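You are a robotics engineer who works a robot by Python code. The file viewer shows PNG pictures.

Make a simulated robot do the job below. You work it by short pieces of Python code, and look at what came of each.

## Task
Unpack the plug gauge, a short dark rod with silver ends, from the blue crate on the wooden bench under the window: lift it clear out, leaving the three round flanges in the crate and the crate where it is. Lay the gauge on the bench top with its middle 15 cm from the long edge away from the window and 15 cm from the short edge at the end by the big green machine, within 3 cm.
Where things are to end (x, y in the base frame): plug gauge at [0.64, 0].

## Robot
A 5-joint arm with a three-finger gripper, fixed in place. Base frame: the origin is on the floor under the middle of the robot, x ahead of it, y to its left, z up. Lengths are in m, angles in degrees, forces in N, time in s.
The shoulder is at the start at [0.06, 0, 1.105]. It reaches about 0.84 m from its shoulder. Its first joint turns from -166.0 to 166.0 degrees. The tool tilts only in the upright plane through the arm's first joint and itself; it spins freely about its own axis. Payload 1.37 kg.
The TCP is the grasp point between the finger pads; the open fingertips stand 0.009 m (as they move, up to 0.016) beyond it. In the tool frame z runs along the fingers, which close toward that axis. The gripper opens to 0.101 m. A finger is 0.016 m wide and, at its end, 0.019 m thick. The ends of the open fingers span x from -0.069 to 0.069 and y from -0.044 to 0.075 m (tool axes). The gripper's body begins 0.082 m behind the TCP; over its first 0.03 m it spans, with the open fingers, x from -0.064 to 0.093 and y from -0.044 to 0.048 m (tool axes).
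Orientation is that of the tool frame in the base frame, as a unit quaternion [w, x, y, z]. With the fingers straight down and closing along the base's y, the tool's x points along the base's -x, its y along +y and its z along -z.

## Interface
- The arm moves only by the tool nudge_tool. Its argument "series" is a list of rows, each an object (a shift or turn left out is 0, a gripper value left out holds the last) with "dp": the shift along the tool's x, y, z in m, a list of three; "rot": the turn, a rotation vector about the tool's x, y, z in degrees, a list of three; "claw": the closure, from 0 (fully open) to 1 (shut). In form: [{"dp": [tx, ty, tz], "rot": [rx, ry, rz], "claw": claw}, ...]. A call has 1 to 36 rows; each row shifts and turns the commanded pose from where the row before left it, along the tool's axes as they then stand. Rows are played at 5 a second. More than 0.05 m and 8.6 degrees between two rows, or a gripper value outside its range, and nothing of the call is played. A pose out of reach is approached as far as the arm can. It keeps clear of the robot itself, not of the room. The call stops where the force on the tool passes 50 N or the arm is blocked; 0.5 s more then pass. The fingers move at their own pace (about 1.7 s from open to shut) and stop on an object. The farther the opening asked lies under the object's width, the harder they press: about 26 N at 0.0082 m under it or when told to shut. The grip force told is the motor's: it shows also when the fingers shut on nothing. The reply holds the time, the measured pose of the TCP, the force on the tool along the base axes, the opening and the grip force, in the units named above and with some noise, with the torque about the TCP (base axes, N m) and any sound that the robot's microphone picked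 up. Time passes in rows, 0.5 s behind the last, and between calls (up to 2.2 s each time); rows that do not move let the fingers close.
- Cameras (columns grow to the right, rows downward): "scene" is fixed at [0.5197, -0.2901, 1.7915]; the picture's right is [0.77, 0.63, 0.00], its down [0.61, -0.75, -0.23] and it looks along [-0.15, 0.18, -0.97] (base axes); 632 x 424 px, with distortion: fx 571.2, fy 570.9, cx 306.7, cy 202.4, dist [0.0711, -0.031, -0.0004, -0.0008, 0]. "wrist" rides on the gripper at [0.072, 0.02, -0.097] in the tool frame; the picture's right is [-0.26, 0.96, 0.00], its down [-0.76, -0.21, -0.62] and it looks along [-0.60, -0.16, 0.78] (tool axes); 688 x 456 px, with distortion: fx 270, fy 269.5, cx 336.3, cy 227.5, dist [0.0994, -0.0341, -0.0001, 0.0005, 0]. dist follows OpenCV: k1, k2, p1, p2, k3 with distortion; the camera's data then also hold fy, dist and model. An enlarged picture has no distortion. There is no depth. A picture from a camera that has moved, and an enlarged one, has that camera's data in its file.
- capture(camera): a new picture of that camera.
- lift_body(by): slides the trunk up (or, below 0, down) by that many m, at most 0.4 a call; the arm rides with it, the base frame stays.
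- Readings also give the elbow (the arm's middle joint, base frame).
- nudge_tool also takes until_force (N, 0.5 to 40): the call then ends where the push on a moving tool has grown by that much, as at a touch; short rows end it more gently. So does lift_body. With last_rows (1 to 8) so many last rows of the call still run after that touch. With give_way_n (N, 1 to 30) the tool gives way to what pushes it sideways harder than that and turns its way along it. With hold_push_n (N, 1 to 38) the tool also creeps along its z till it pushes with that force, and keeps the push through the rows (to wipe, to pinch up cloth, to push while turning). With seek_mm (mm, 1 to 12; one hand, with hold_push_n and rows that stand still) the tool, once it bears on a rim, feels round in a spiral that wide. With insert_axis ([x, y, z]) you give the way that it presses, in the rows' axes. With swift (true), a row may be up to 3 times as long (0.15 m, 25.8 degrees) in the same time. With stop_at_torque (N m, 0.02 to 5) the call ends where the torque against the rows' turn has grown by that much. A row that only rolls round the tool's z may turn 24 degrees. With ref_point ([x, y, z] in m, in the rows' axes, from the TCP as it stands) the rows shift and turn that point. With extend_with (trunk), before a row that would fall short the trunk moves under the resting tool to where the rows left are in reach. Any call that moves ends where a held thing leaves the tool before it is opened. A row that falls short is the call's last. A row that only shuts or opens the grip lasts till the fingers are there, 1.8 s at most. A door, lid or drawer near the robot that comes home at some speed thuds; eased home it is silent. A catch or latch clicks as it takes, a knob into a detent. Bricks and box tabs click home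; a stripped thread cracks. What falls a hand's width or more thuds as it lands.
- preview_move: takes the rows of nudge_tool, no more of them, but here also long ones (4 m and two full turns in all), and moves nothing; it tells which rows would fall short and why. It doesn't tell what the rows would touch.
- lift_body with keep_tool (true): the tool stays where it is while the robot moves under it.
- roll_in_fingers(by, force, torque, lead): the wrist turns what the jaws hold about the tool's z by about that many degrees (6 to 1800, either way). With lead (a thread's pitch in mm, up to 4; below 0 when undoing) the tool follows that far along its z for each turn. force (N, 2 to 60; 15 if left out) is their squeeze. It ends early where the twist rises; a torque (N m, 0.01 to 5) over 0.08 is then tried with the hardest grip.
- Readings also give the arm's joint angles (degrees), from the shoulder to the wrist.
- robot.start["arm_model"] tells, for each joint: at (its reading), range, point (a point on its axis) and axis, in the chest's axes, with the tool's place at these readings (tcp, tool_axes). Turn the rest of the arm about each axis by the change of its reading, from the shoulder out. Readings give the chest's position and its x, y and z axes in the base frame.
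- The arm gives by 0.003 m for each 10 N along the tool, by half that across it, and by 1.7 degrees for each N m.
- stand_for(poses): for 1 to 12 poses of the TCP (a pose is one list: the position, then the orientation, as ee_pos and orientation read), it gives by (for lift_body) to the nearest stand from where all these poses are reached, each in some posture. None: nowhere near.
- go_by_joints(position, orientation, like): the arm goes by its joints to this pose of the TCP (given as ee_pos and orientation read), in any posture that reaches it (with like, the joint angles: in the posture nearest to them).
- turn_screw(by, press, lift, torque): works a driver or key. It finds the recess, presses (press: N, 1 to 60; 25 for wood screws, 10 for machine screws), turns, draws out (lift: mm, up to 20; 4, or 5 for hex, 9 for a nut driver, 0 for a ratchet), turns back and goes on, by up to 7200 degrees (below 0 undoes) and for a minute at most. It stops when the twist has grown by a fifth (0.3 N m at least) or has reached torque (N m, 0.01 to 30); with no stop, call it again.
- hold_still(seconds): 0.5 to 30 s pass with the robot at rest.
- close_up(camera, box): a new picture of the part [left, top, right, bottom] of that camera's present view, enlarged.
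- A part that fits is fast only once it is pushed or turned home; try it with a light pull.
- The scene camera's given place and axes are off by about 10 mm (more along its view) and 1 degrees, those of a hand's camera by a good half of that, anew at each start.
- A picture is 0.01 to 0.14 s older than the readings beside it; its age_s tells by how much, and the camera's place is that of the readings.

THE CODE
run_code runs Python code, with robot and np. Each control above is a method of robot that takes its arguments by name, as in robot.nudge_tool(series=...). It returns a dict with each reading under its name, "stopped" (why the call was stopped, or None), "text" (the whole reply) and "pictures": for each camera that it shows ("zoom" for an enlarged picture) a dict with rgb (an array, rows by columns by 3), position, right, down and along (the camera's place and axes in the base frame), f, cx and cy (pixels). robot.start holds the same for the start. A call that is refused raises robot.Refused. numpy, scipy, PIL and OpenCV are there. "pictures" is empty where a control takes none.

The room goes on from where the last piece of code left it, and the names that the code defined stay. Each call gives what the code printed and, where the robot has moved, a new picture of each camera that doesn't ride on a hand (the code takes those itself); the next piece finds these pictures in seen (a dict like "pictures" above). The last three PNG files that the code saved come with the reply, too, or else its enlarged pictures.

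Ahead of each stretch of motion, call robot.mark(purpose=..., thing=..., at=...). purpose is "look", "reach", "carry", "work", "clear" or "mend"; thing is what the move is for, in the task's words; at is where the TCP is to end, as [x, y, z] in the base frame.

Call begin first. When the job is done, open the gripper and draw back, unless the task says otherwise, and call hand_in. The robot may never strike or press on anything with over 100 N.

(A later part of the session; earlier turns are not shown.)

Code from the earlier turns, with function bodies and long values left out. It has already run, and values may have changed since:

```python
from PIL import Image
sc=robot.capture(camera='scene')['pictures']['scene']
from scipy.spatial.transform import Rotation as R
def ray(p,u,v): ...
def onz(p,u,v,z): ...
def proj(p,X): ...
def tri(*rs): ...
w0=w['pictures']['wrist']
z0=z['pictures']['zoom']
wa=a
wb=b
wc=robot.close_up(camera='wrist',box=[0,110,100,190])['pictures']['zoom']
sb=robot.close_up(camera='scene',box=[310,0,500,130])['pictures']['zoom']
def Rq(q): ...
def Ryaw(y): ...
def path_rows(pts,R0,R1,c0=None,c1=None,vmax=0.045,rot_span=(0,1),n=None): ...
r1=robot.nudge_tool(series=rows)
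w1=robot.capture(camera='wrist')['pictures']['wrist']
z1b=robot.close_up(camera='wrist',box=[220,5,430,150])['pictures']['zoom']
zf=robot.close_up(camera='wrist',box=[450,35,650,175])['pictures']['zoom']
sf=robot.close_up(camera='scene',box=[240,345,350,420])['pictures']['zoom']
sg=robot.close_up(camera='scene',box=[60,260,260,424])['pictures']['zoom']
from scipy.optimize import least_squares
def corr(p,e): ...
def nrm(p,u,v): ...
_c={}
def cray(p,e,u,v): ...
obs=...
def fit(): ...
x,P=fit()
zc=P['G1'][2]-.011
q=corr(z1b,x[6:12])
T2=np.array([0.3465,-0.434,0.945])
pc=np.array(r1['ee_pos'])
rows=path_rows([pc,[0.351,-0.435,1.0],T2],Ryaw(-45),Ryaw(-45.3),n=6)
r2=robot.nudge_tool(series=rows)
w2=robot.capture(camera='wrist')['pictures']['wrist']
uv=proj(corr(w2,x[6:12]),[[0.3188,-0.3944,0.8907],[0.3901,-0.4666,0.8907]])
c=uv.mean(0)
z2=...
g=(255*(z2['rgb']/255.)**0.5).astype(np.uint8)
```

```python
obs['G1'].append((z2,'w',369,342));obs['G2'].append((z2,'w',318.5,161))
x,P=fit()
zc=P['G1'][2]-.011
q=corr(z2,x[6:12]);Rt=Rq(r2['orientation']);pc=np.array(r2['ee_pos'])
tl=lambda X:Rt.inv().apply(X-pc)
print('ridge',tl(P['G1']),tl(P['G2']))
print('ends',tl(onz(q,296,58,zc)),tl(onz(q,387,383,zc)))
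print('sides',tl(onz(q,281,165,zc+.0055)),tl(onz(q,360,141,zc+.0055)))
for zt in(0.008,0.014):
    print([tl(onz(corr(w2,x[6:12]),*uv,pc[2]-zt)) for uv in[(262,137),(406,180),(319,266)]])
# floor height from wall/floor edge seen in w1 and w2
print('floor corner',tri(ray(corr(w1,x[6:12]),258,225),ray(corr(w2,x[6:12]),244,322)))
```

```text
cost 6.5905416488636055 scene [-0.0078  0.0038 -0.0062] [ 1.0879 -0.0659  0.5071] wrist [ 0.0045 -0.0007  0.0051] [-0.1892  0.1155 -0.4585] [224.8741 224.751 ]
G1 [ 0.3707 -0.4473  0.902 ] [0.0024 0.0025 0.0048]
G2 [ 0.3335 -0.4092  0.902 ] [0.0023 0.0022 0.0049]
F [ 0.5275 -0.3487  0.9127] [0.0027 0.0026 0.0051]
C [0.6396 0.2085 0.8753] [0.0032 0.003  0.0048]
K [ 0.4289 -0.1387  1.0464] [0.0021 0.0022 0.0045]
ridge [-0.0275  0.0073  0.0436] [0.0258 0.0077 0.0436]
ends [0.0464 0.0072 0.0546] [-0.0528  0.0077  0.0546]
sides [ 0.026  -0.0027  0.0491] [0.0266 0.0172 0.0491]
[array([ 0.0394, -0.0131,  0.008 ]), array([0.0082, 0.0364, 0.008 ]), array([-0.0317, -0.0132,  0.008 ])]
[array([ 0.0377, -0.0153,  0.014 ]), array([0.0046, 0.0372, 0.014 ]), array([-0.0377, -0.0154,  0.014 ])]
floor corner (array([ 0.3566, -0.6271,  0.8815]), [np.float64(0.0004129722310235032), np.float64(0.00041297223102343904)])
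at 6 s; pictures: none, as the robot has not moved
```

```python
T3=pc+Rt.apply([-0.0015,0,0]);T3[2]=0.897
robot.mark(purpose='reach',thing='plug gauge',at=T3.tolist())
rows=path_rows([pc,T3],Ryaw(-45.3),Ryaw(-45.3),n=6)
r3=robot.nudge_tool(series=rows,until_force=4);print(r3['text'])
w3=robot.capture(camera='wrist')['pictures']['wrist']
z3=robot.close_up(camera='wrist',box=[190,105,520,325])['pictures']['zoom']
g=(255*(z3['rgb']/255.)**0.6).astype(np.uint8)
Image.fromarray(g).resize((1376,int(2*g.shape[0])),Image.LANCZOS).save('z3.png')
print(2*proj(corr(z3,x[6:12]),[P['G1'],P['G2']]))
```

```text
clock: 8.5
ee_pos: [0.3473, -0.4349, 0.9007]
orientation: [0.0, 0.386, 0.923, 0.0]
force: [0.6, -0.1, 1.5]
torque: [-0.08, 0.01, 0.0]
grip_width: 0.0693
finger_force: 2.6
joint angles: [56.6, 54.2, 0.0, 74.8, 0.0, 50.9, -11.2]
elbow: [0.2214, -0.2471, 1.271]
joints allow a turn about the tool's z of: [180.0, -160.0]
trunk travel left (down, up): [-0.504, 0.086]
chest position: [-0.0004, -0.0013, 1.105]
chest axes: [[1.0, 0.0, 0.0003], [0.0, 1.0, 0.0004], [-0.0003, -0.0004, 1.0]]
stopped in row 6: the force on the tool changed by as much as was asked; the commanded pose now lies on the row's line, as far along as the tool got
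[[697.0332 653.4631]
 [568.9802 234.852 ]]
at 8 s; pictures: scene, z3.png
```

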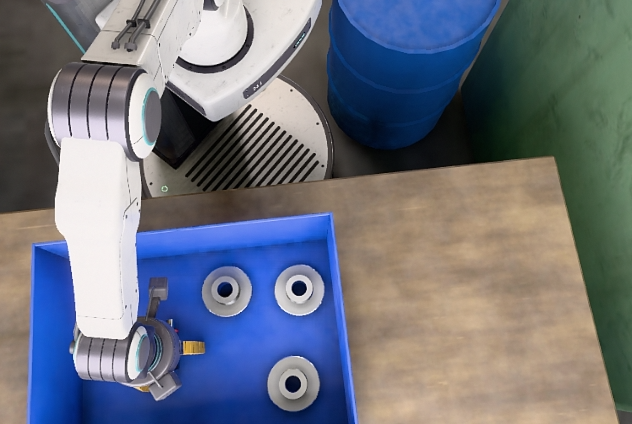

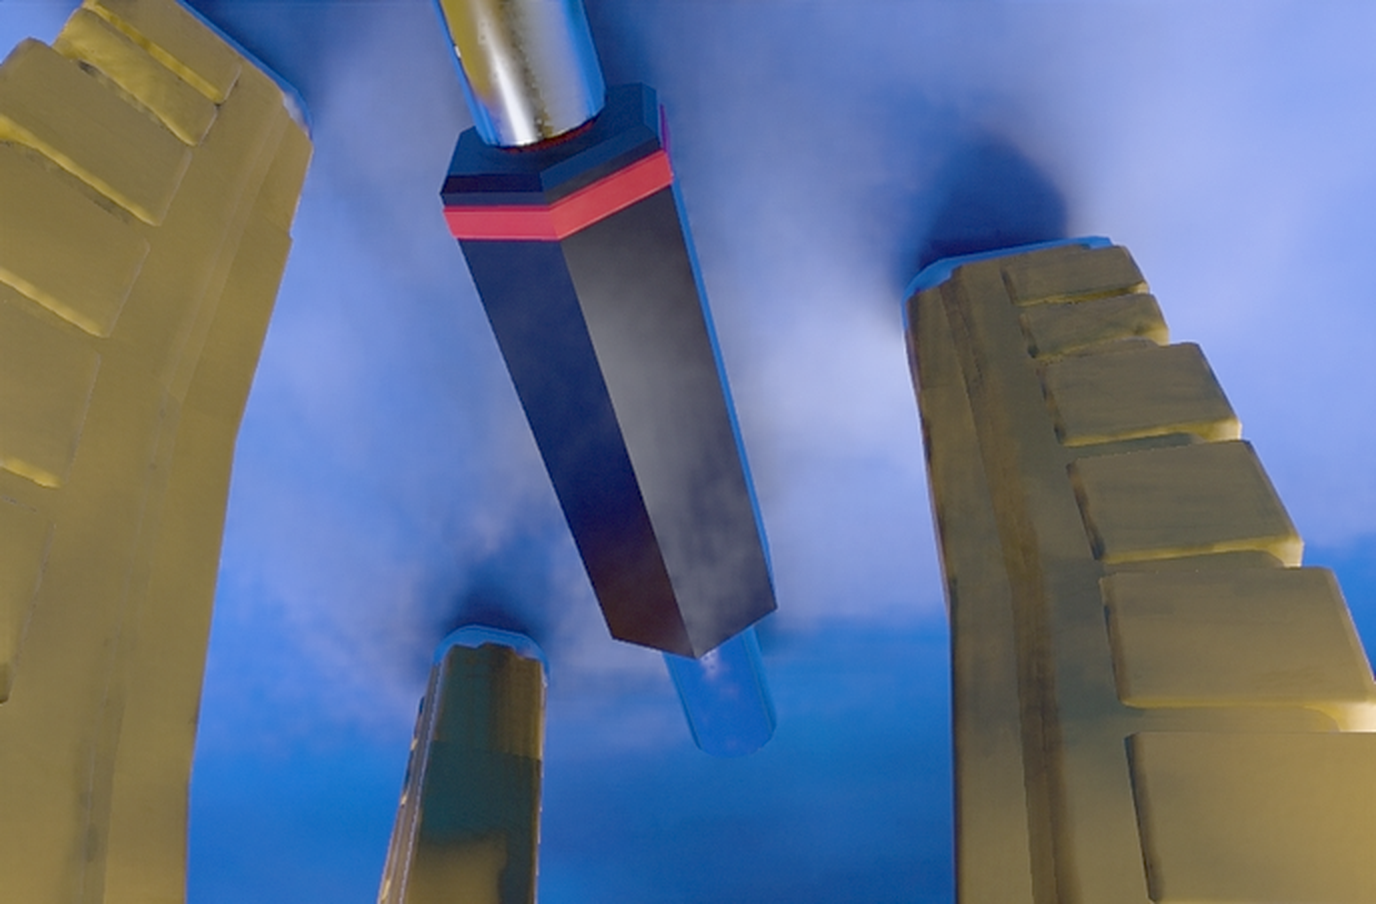

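```python
robot.mark(purpose='reach',thing='plug gauge',at=[0.3473,-0.4349,0.9032])
r4=robot.nudge_tool(series=[{'dp':[0,0,-0.0025],'claw':0.42},{'claw':1.0},{},{}]);print(r4['text'])
z4=robot.close_up(camera='wrist',box=[160,60,550,320])['pictures']['zoom']
g=(255*(z4['rgb']/255.)**0.6).astype(np.uint8)
Image.fromarray(g).resize((1376,int(2*g.shape[0])),Image.LANCZOS).save('z4.png')
```

```text
clock: 10.2
ee_pos: [0.3461, -0.4356, 0.9032]
orientation: [0.0, 0.386, 0.923, 0.0]
force: [0.9, -0.6, 3.6]
mean force: [1.37, 0.23, 3.41]
torque: [-0.02, -0.04, -0.02]
grip_width: 0.0219
finger_force: 28.2
joint angles: [56.5, 53.9, 0.0, 74.6, 0.0, 51.5, -11.1]
elbow: [0.2191, -0.2439, 1.2752]
joints allow a turn about the tool's z of: [180.0, -160.0]
trunk travel left (down, up): [-0.504, 0.086]
chest position: [-0.0004, -0.0012, 1.105]
chest axes: [[1.0, 0.0001, 0.0003], [-0.0001, 1.0, 0.0004], [-0.0003, -0.0004, 1.0]]
at 10 s; pictures: scene, z4.png
```

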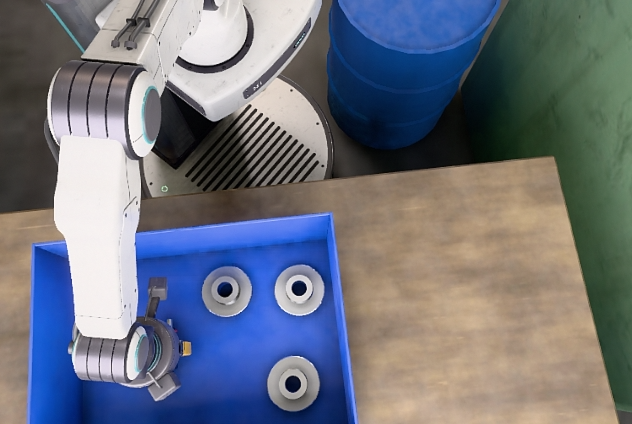

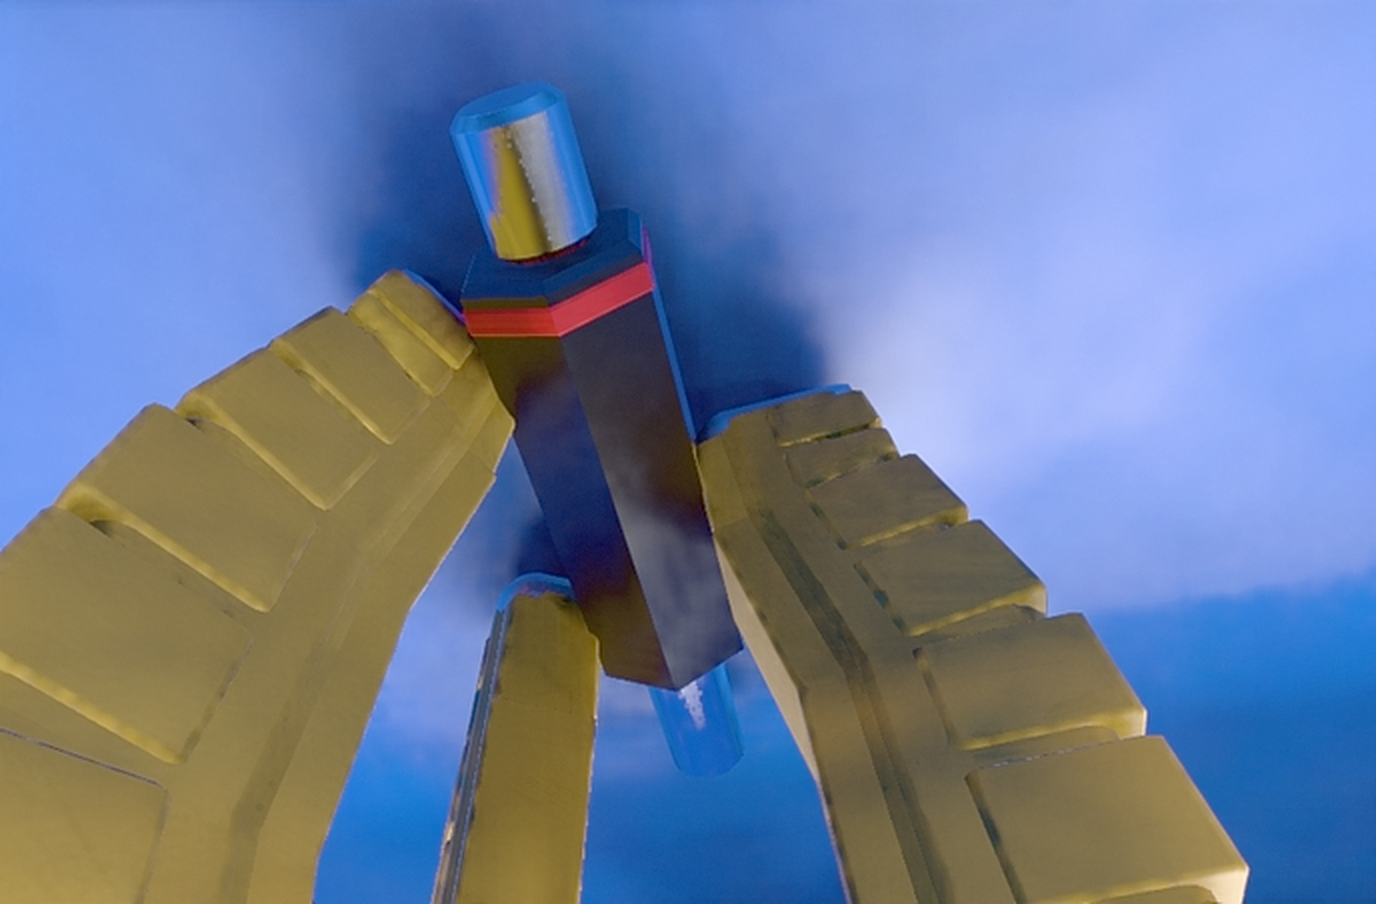

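```python
pc=np.array(r4['ee_pos']);T5=np.array([0.6336,-0.0035,0.92])
def at(f,z): return np.r_[pc[:2]+f*(T5[:2]-pc[:2]),z]
pts=[pc,at(0,1.02),at(.025,1.07),at(.09,1.11),at(.2,1.13),at(.55,1.13),at(.72,1.115),at(.86,1.08),at(.955,1.03),at(1,.97),T5]
rows=path_rows(pts,Ryaw(-45.3),Ryaw(-45.3),vmax=0.038)
pv=robot.preview_move(series=rows+[{'dp':[0,0,0.03]}]);print(len(rows),pv['text'])
if 'every row is in reach' in pv['text']:
    robot.mark(purpose='carry',thing='plug gauge',at=T5.tolist())
    r5=robot.nudge_tool(series=rows);print(r5['text'])
    w5=robot.capture(camera='wrist')['pictures']['wrist']
    Image.fromarray(w5['rgb']).resize((1376,912),Image.LANCZOS).save('w5.png')
```

```text
24 every row is in reach
clock: 16.0
ee_pos: [0.6333, -0.0036, 0.9191]
orientation: [-0.001, 0.386, 0.923, -0.001]
force: [0.5, 0.2, -1.2]
torque: [0.02, -0.01, -0.01]
grip_width: 0.0212
finger_force: 28.2
joint angles: [0.5, 63.3, 0.0, 49.7, 0.0, 67.0, 44.9]
elbow: [0.3782, -0.0012, 1.2253]
joints allow a turn about the tool's z of: [120.0, -210.0]
trunk travel left (down, up): [-0.504, 0.086]
chest position: [0.0003, -0.0002, 1.1043]
chest axes: [[1.0, 0.0, -0.0006], [0.0, 1.0, -0.0006], [0.0006, 0.0006, 1.0]]
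at 16 s; pictures: scene, w5.png
```

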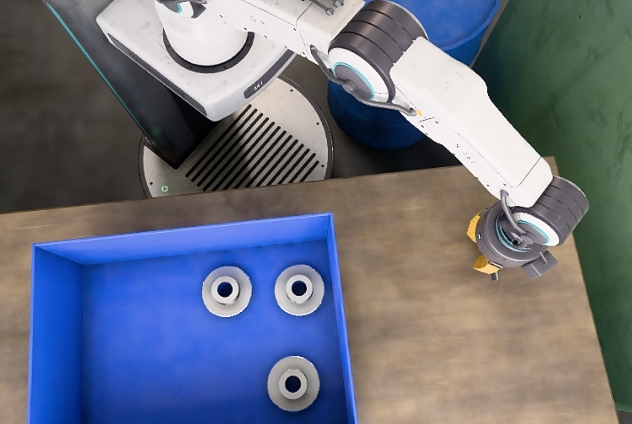

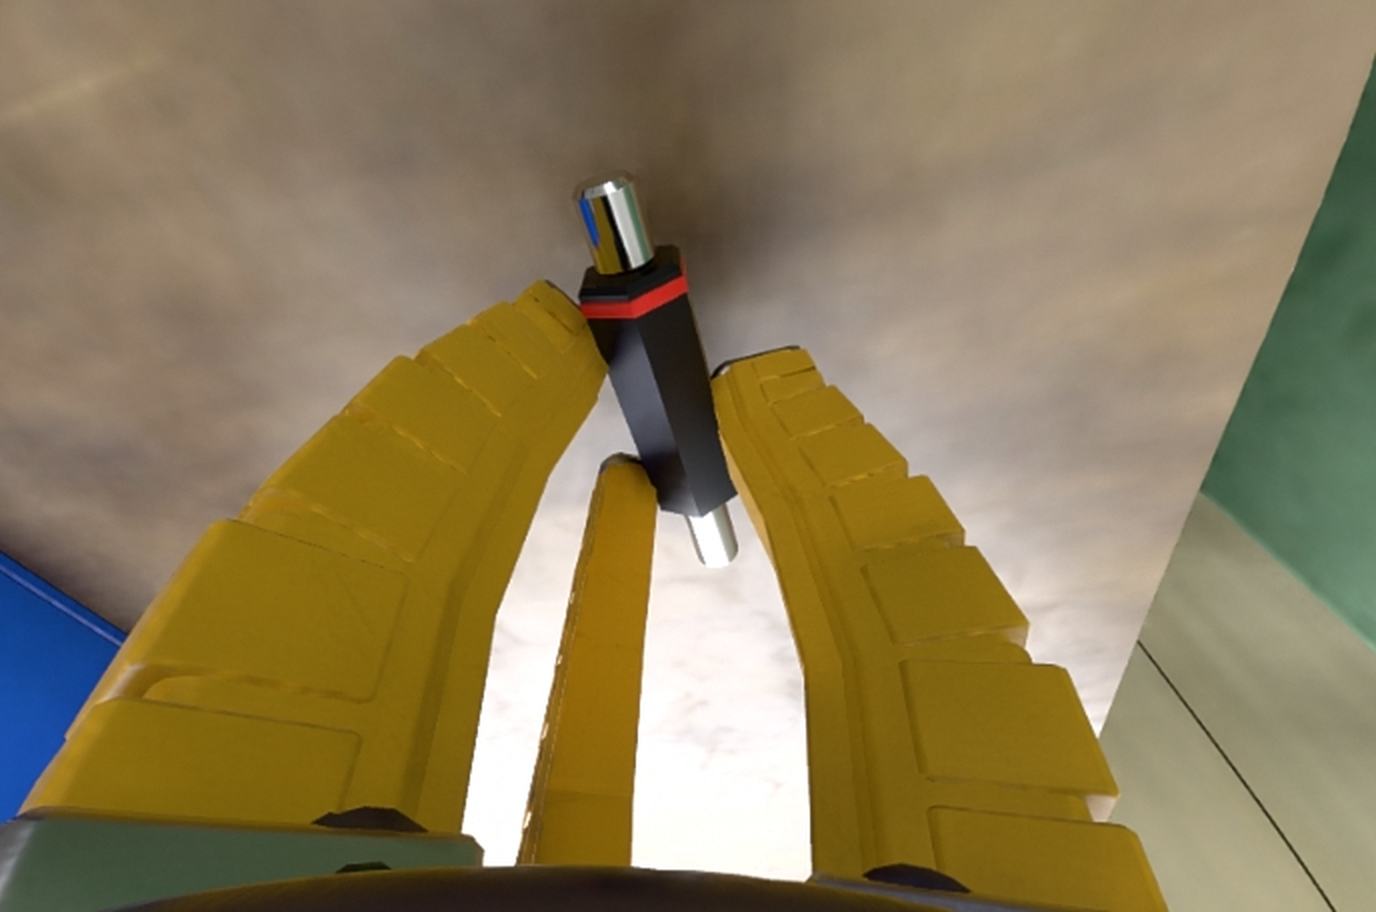

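```python
robot.mark(purpose='carry',thing='plug gauge',at=[0.6336,-0.0035,0.898])
r6=robot.nudge_tool(series=[{'dp':[0,0,0.005]}]*2+[{'dp':[0,0,0.003]}]+[{'dp':[0,0,0.002]}]*11,until_force=3);print(r6['text'])
w6=robot.capture(camera='wrist')['pictures']['wrist']
Image.fromarray(w6['rgb']).resize((1376,912),Image.LANCZOS).save('w6.png')
```

```text
clock: 18.2
ee_pos: [0.6347, -0.0047, 0.9002]
orientation: [-0.001, 0.386, 0.923, -0.001]
force: [0.1, 0.4, -0.6]
torque: [-0.03, 0.03, -0.04]
grip_width: 0.022
finger_force: 28.2
joint angles: [0.4, 64.8, 0.0, 50.8, 0.0, 64.4, 44.9]
elbow: [0.3832, -0.0027, 1.2173]
joints allow a turn about the tool's z of: [120.0, -210.0]
trunk travel left (down, up): [-0.504, 0.086]
chest position: [0.0003, -0.0001, 1.1043]
chest axes: [[1.0, 0.0, -0.0007], [0.0, 1.0, -0.0007], [0.0007, 0.0007, 1.0]]
stopped in row 8: the force on the tool changed by as much as was asked; the commanded pose now lies on the row's line, as far along as the tool got
at 18 s; pictures: scene, w6.png
```

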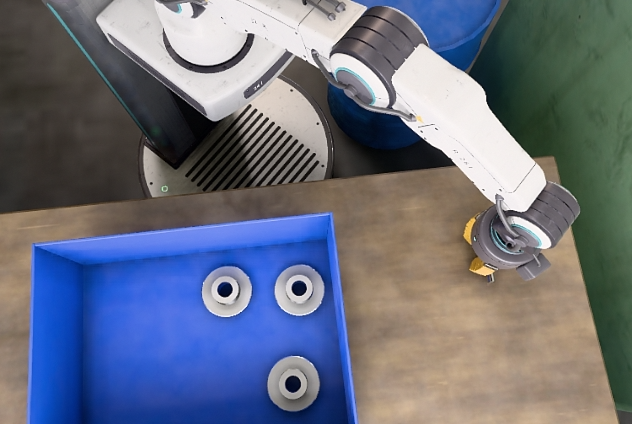

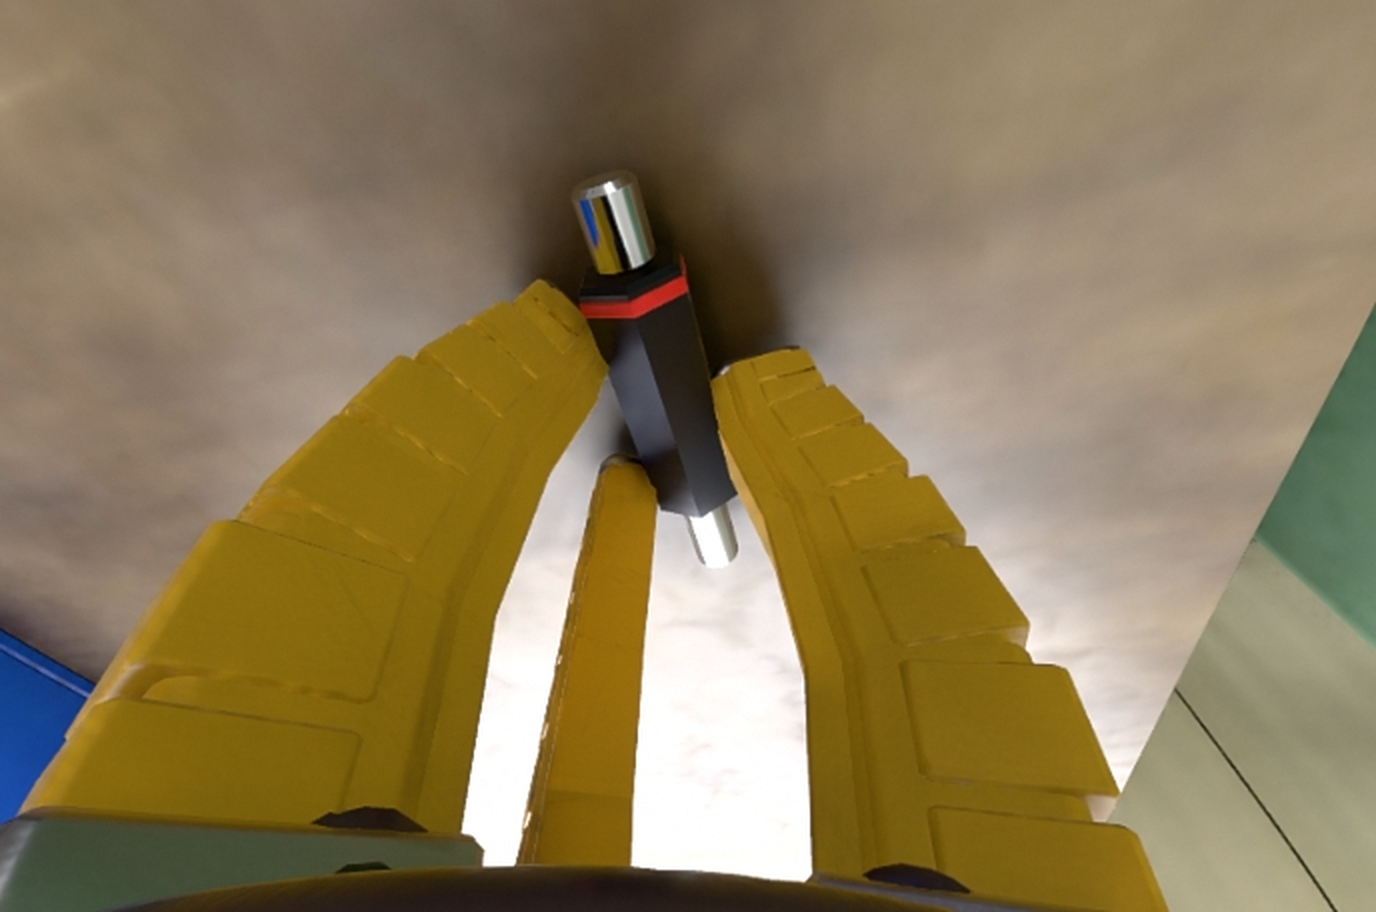

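```python
robot.mark(purpose='clear',thing='plug gauge',at=r6['ee_pos'])
r7=robot.nudge_tool(series=[{'claw':0.75},{'claw':0.6},{'claw':0.35}]);print(r7['text'])
w7=robot.capture(camera='wrist')['pictures']['wrist']
Image.fromarray(w7['rgb']).resize((1376,912),Image.LANCZOS).save('w7.png')
```

```text
clock: 19.4
ee_pos: [0.6349, -0.0044, 0.8999]
orientation: [-0.002, 0.386, 0.923, -0.001]
force: [1.0, -0.1, -0.5]
mean force: [-0.04, -0.13, -0.37]
torque: [0.0, -0.03, 0.03]
grip_width: 0.0648
finger_force: 2.3
joint angles: [0.4, 65.0, 0.0, 50.5, 0.0, 64.6, 45.0]
elbow: [0.3843, -0.0002, 1.2155]
joints allow a turn about the tool's z of: [120.0, -210.0]
trunk travel left (down, up): [-0.504, 0.086]
chest position: [0.0002, -0.0002, 1.1043]
chest axes: [[1.0, 0.0, -0.0006], [0.0, 1.0, -0.0007], [0.0006, 0.0007, 1.0]]
at 19 s; pictures: scene, w7.png
```

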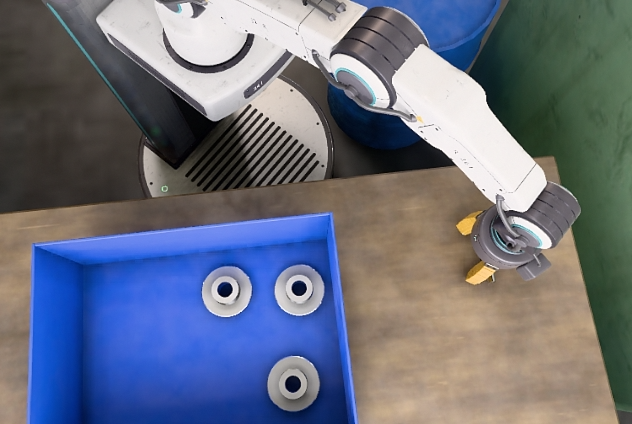

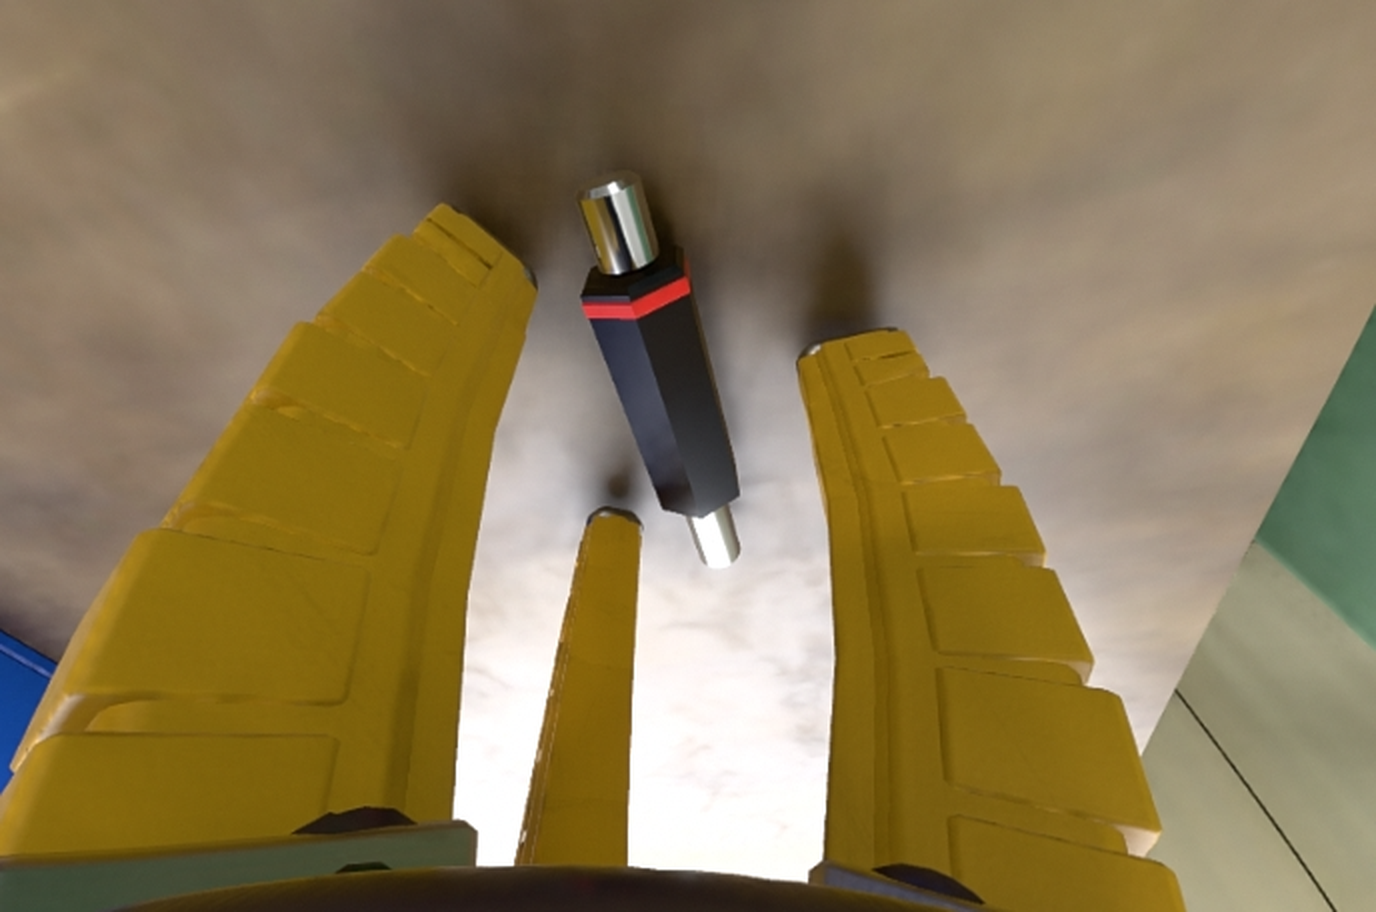

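```python
pc=np.array(r7['ee_pos']);T8=np.array([0.61,0.0,1.08])
robot.mark(purpose='clear',thing='plug gauge',at=T8.tolist())
rows=path_rows([pc,pc+[0,0,.07],T8],Ryaw(-45.3),Ryaw(-45.3),0.35,0)
r8=robot.nudge_tool(series=rows);print(r8['text'])
w8=robot.capture(camera='wrist')['pictures']['wrist']
Image.fromarray(w8['rgb']).resize((1376,912),Image.LANCZOS).save('w8.png')
s8=robot.close_up(camera='scene',box=[400,150,625,300])['pictures']['zoom']
Image.fromarray(s8['rgb']).save('s8.png')
```

```text
clock: 21.3
ee_pos: [0.609, 0.0006, 1.079]
orientation: [0.003, 0.385, 0.923, 0.0]
force: [0.1, 0.1, 0.1]
torque: [0.02, -0.02, 0.0]
grip_width: 0.0964
finger_force: 0.0
joint angles: [0.0, 50.6, 0.0, 42.1, 0.0, 87.0, 45.4]
elbow: [0.3407, 0.0006, 1.2916]
joints allow a turn about the tool's z of: [120.0, -210.0]
trunk travel left (down, up): [-0.504, 0.086]
chest position: [0.0001, -0.0001, 1.1043]
chest axes: [[1.0, 0.0, -0.0005], [0.0, 1.0, -0.0007], [0.0005, 0.0007, 1.0]]
at 21 s; pictures: scene, w8.png, s8.png
```

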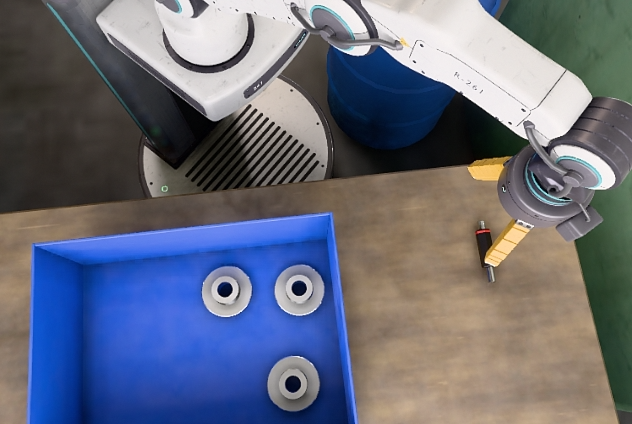

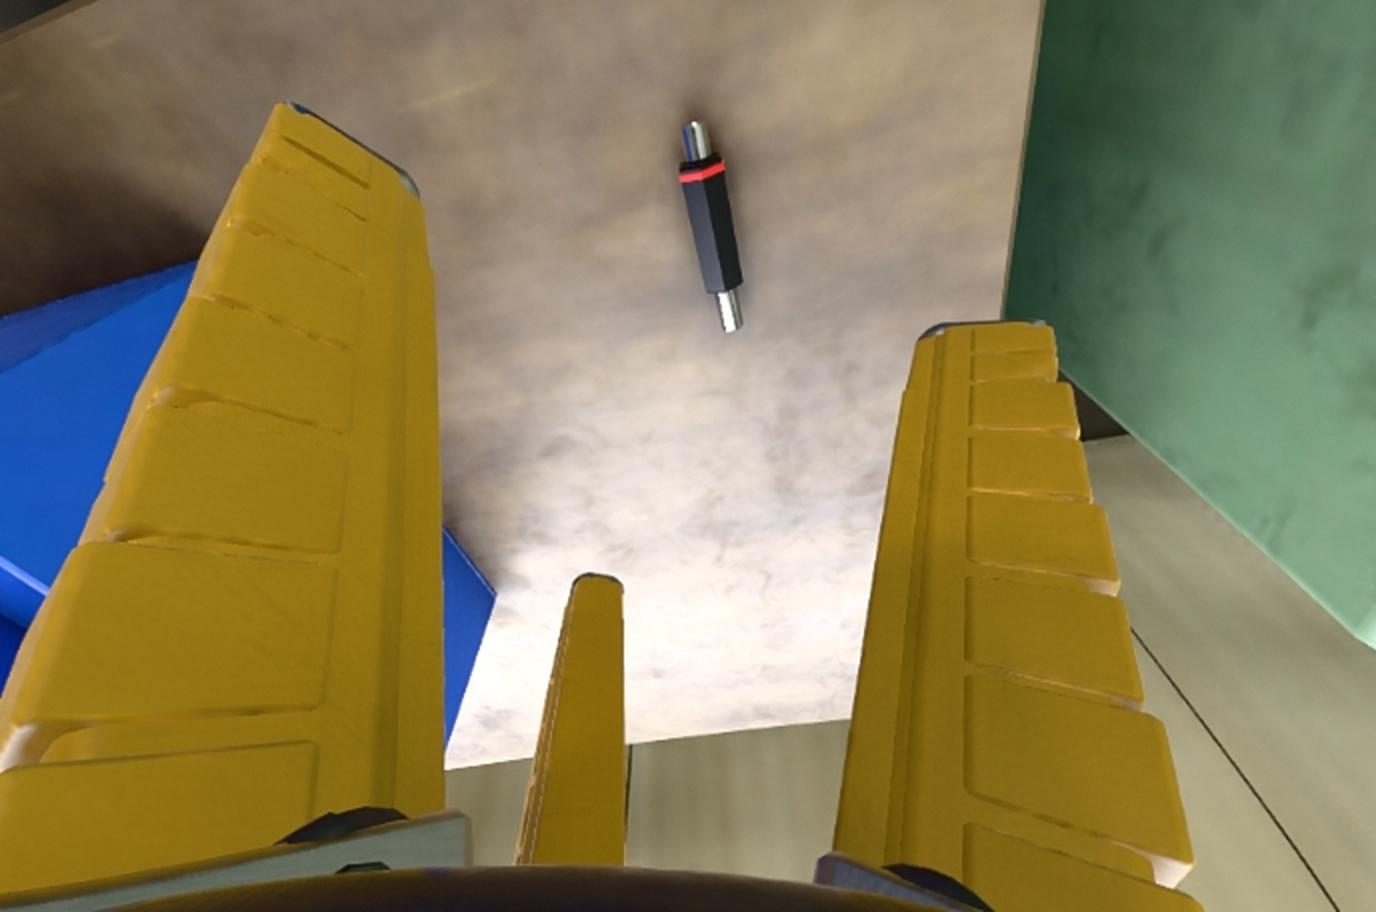

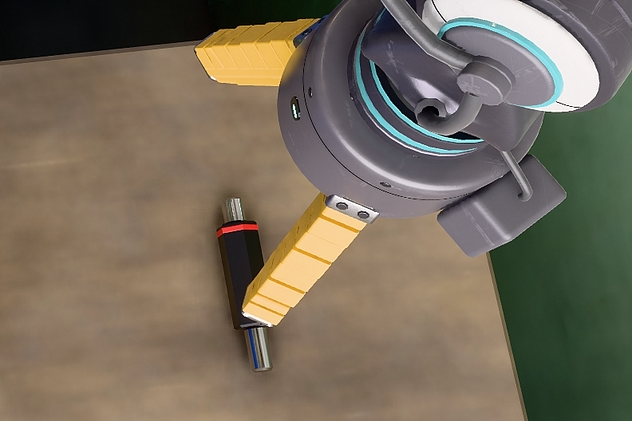

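```python
qs=corr(s8,x[:6]);q0=corr(sc,x[:6]);qw=corr(w8,x[6:12]);zb=0.882
M=(onz(qs,232,198,zb+.01)+onz(qs,261,370,zb+.01))/2
Mw=(onz(qw,347,62,zb+.01)+onz(qw,366,164,zb+.01))/2
C=onz(q0,554,156.5,zb);a=onz(q0,0,214,zb)-C;b=onz(q0,619,423,zb)-C
d=lambda v,e:abs(v[0]*e[1]-v[1]*e[0])/np.linalg.norm(e)
print(M,Mw,'long edge',d(M-C,a),'short edge',d(M-C,b))
```

```text
[ 0.6398 -0.0013  0.892 ] [0.6404 0.0015 0.892 ] long edge 0.1466222868929876 short edge 0.14458231064641275
at 21 s; pictures: none, as the robot has not moved
```

Request:
hand_in()

```text
Handed in.
```

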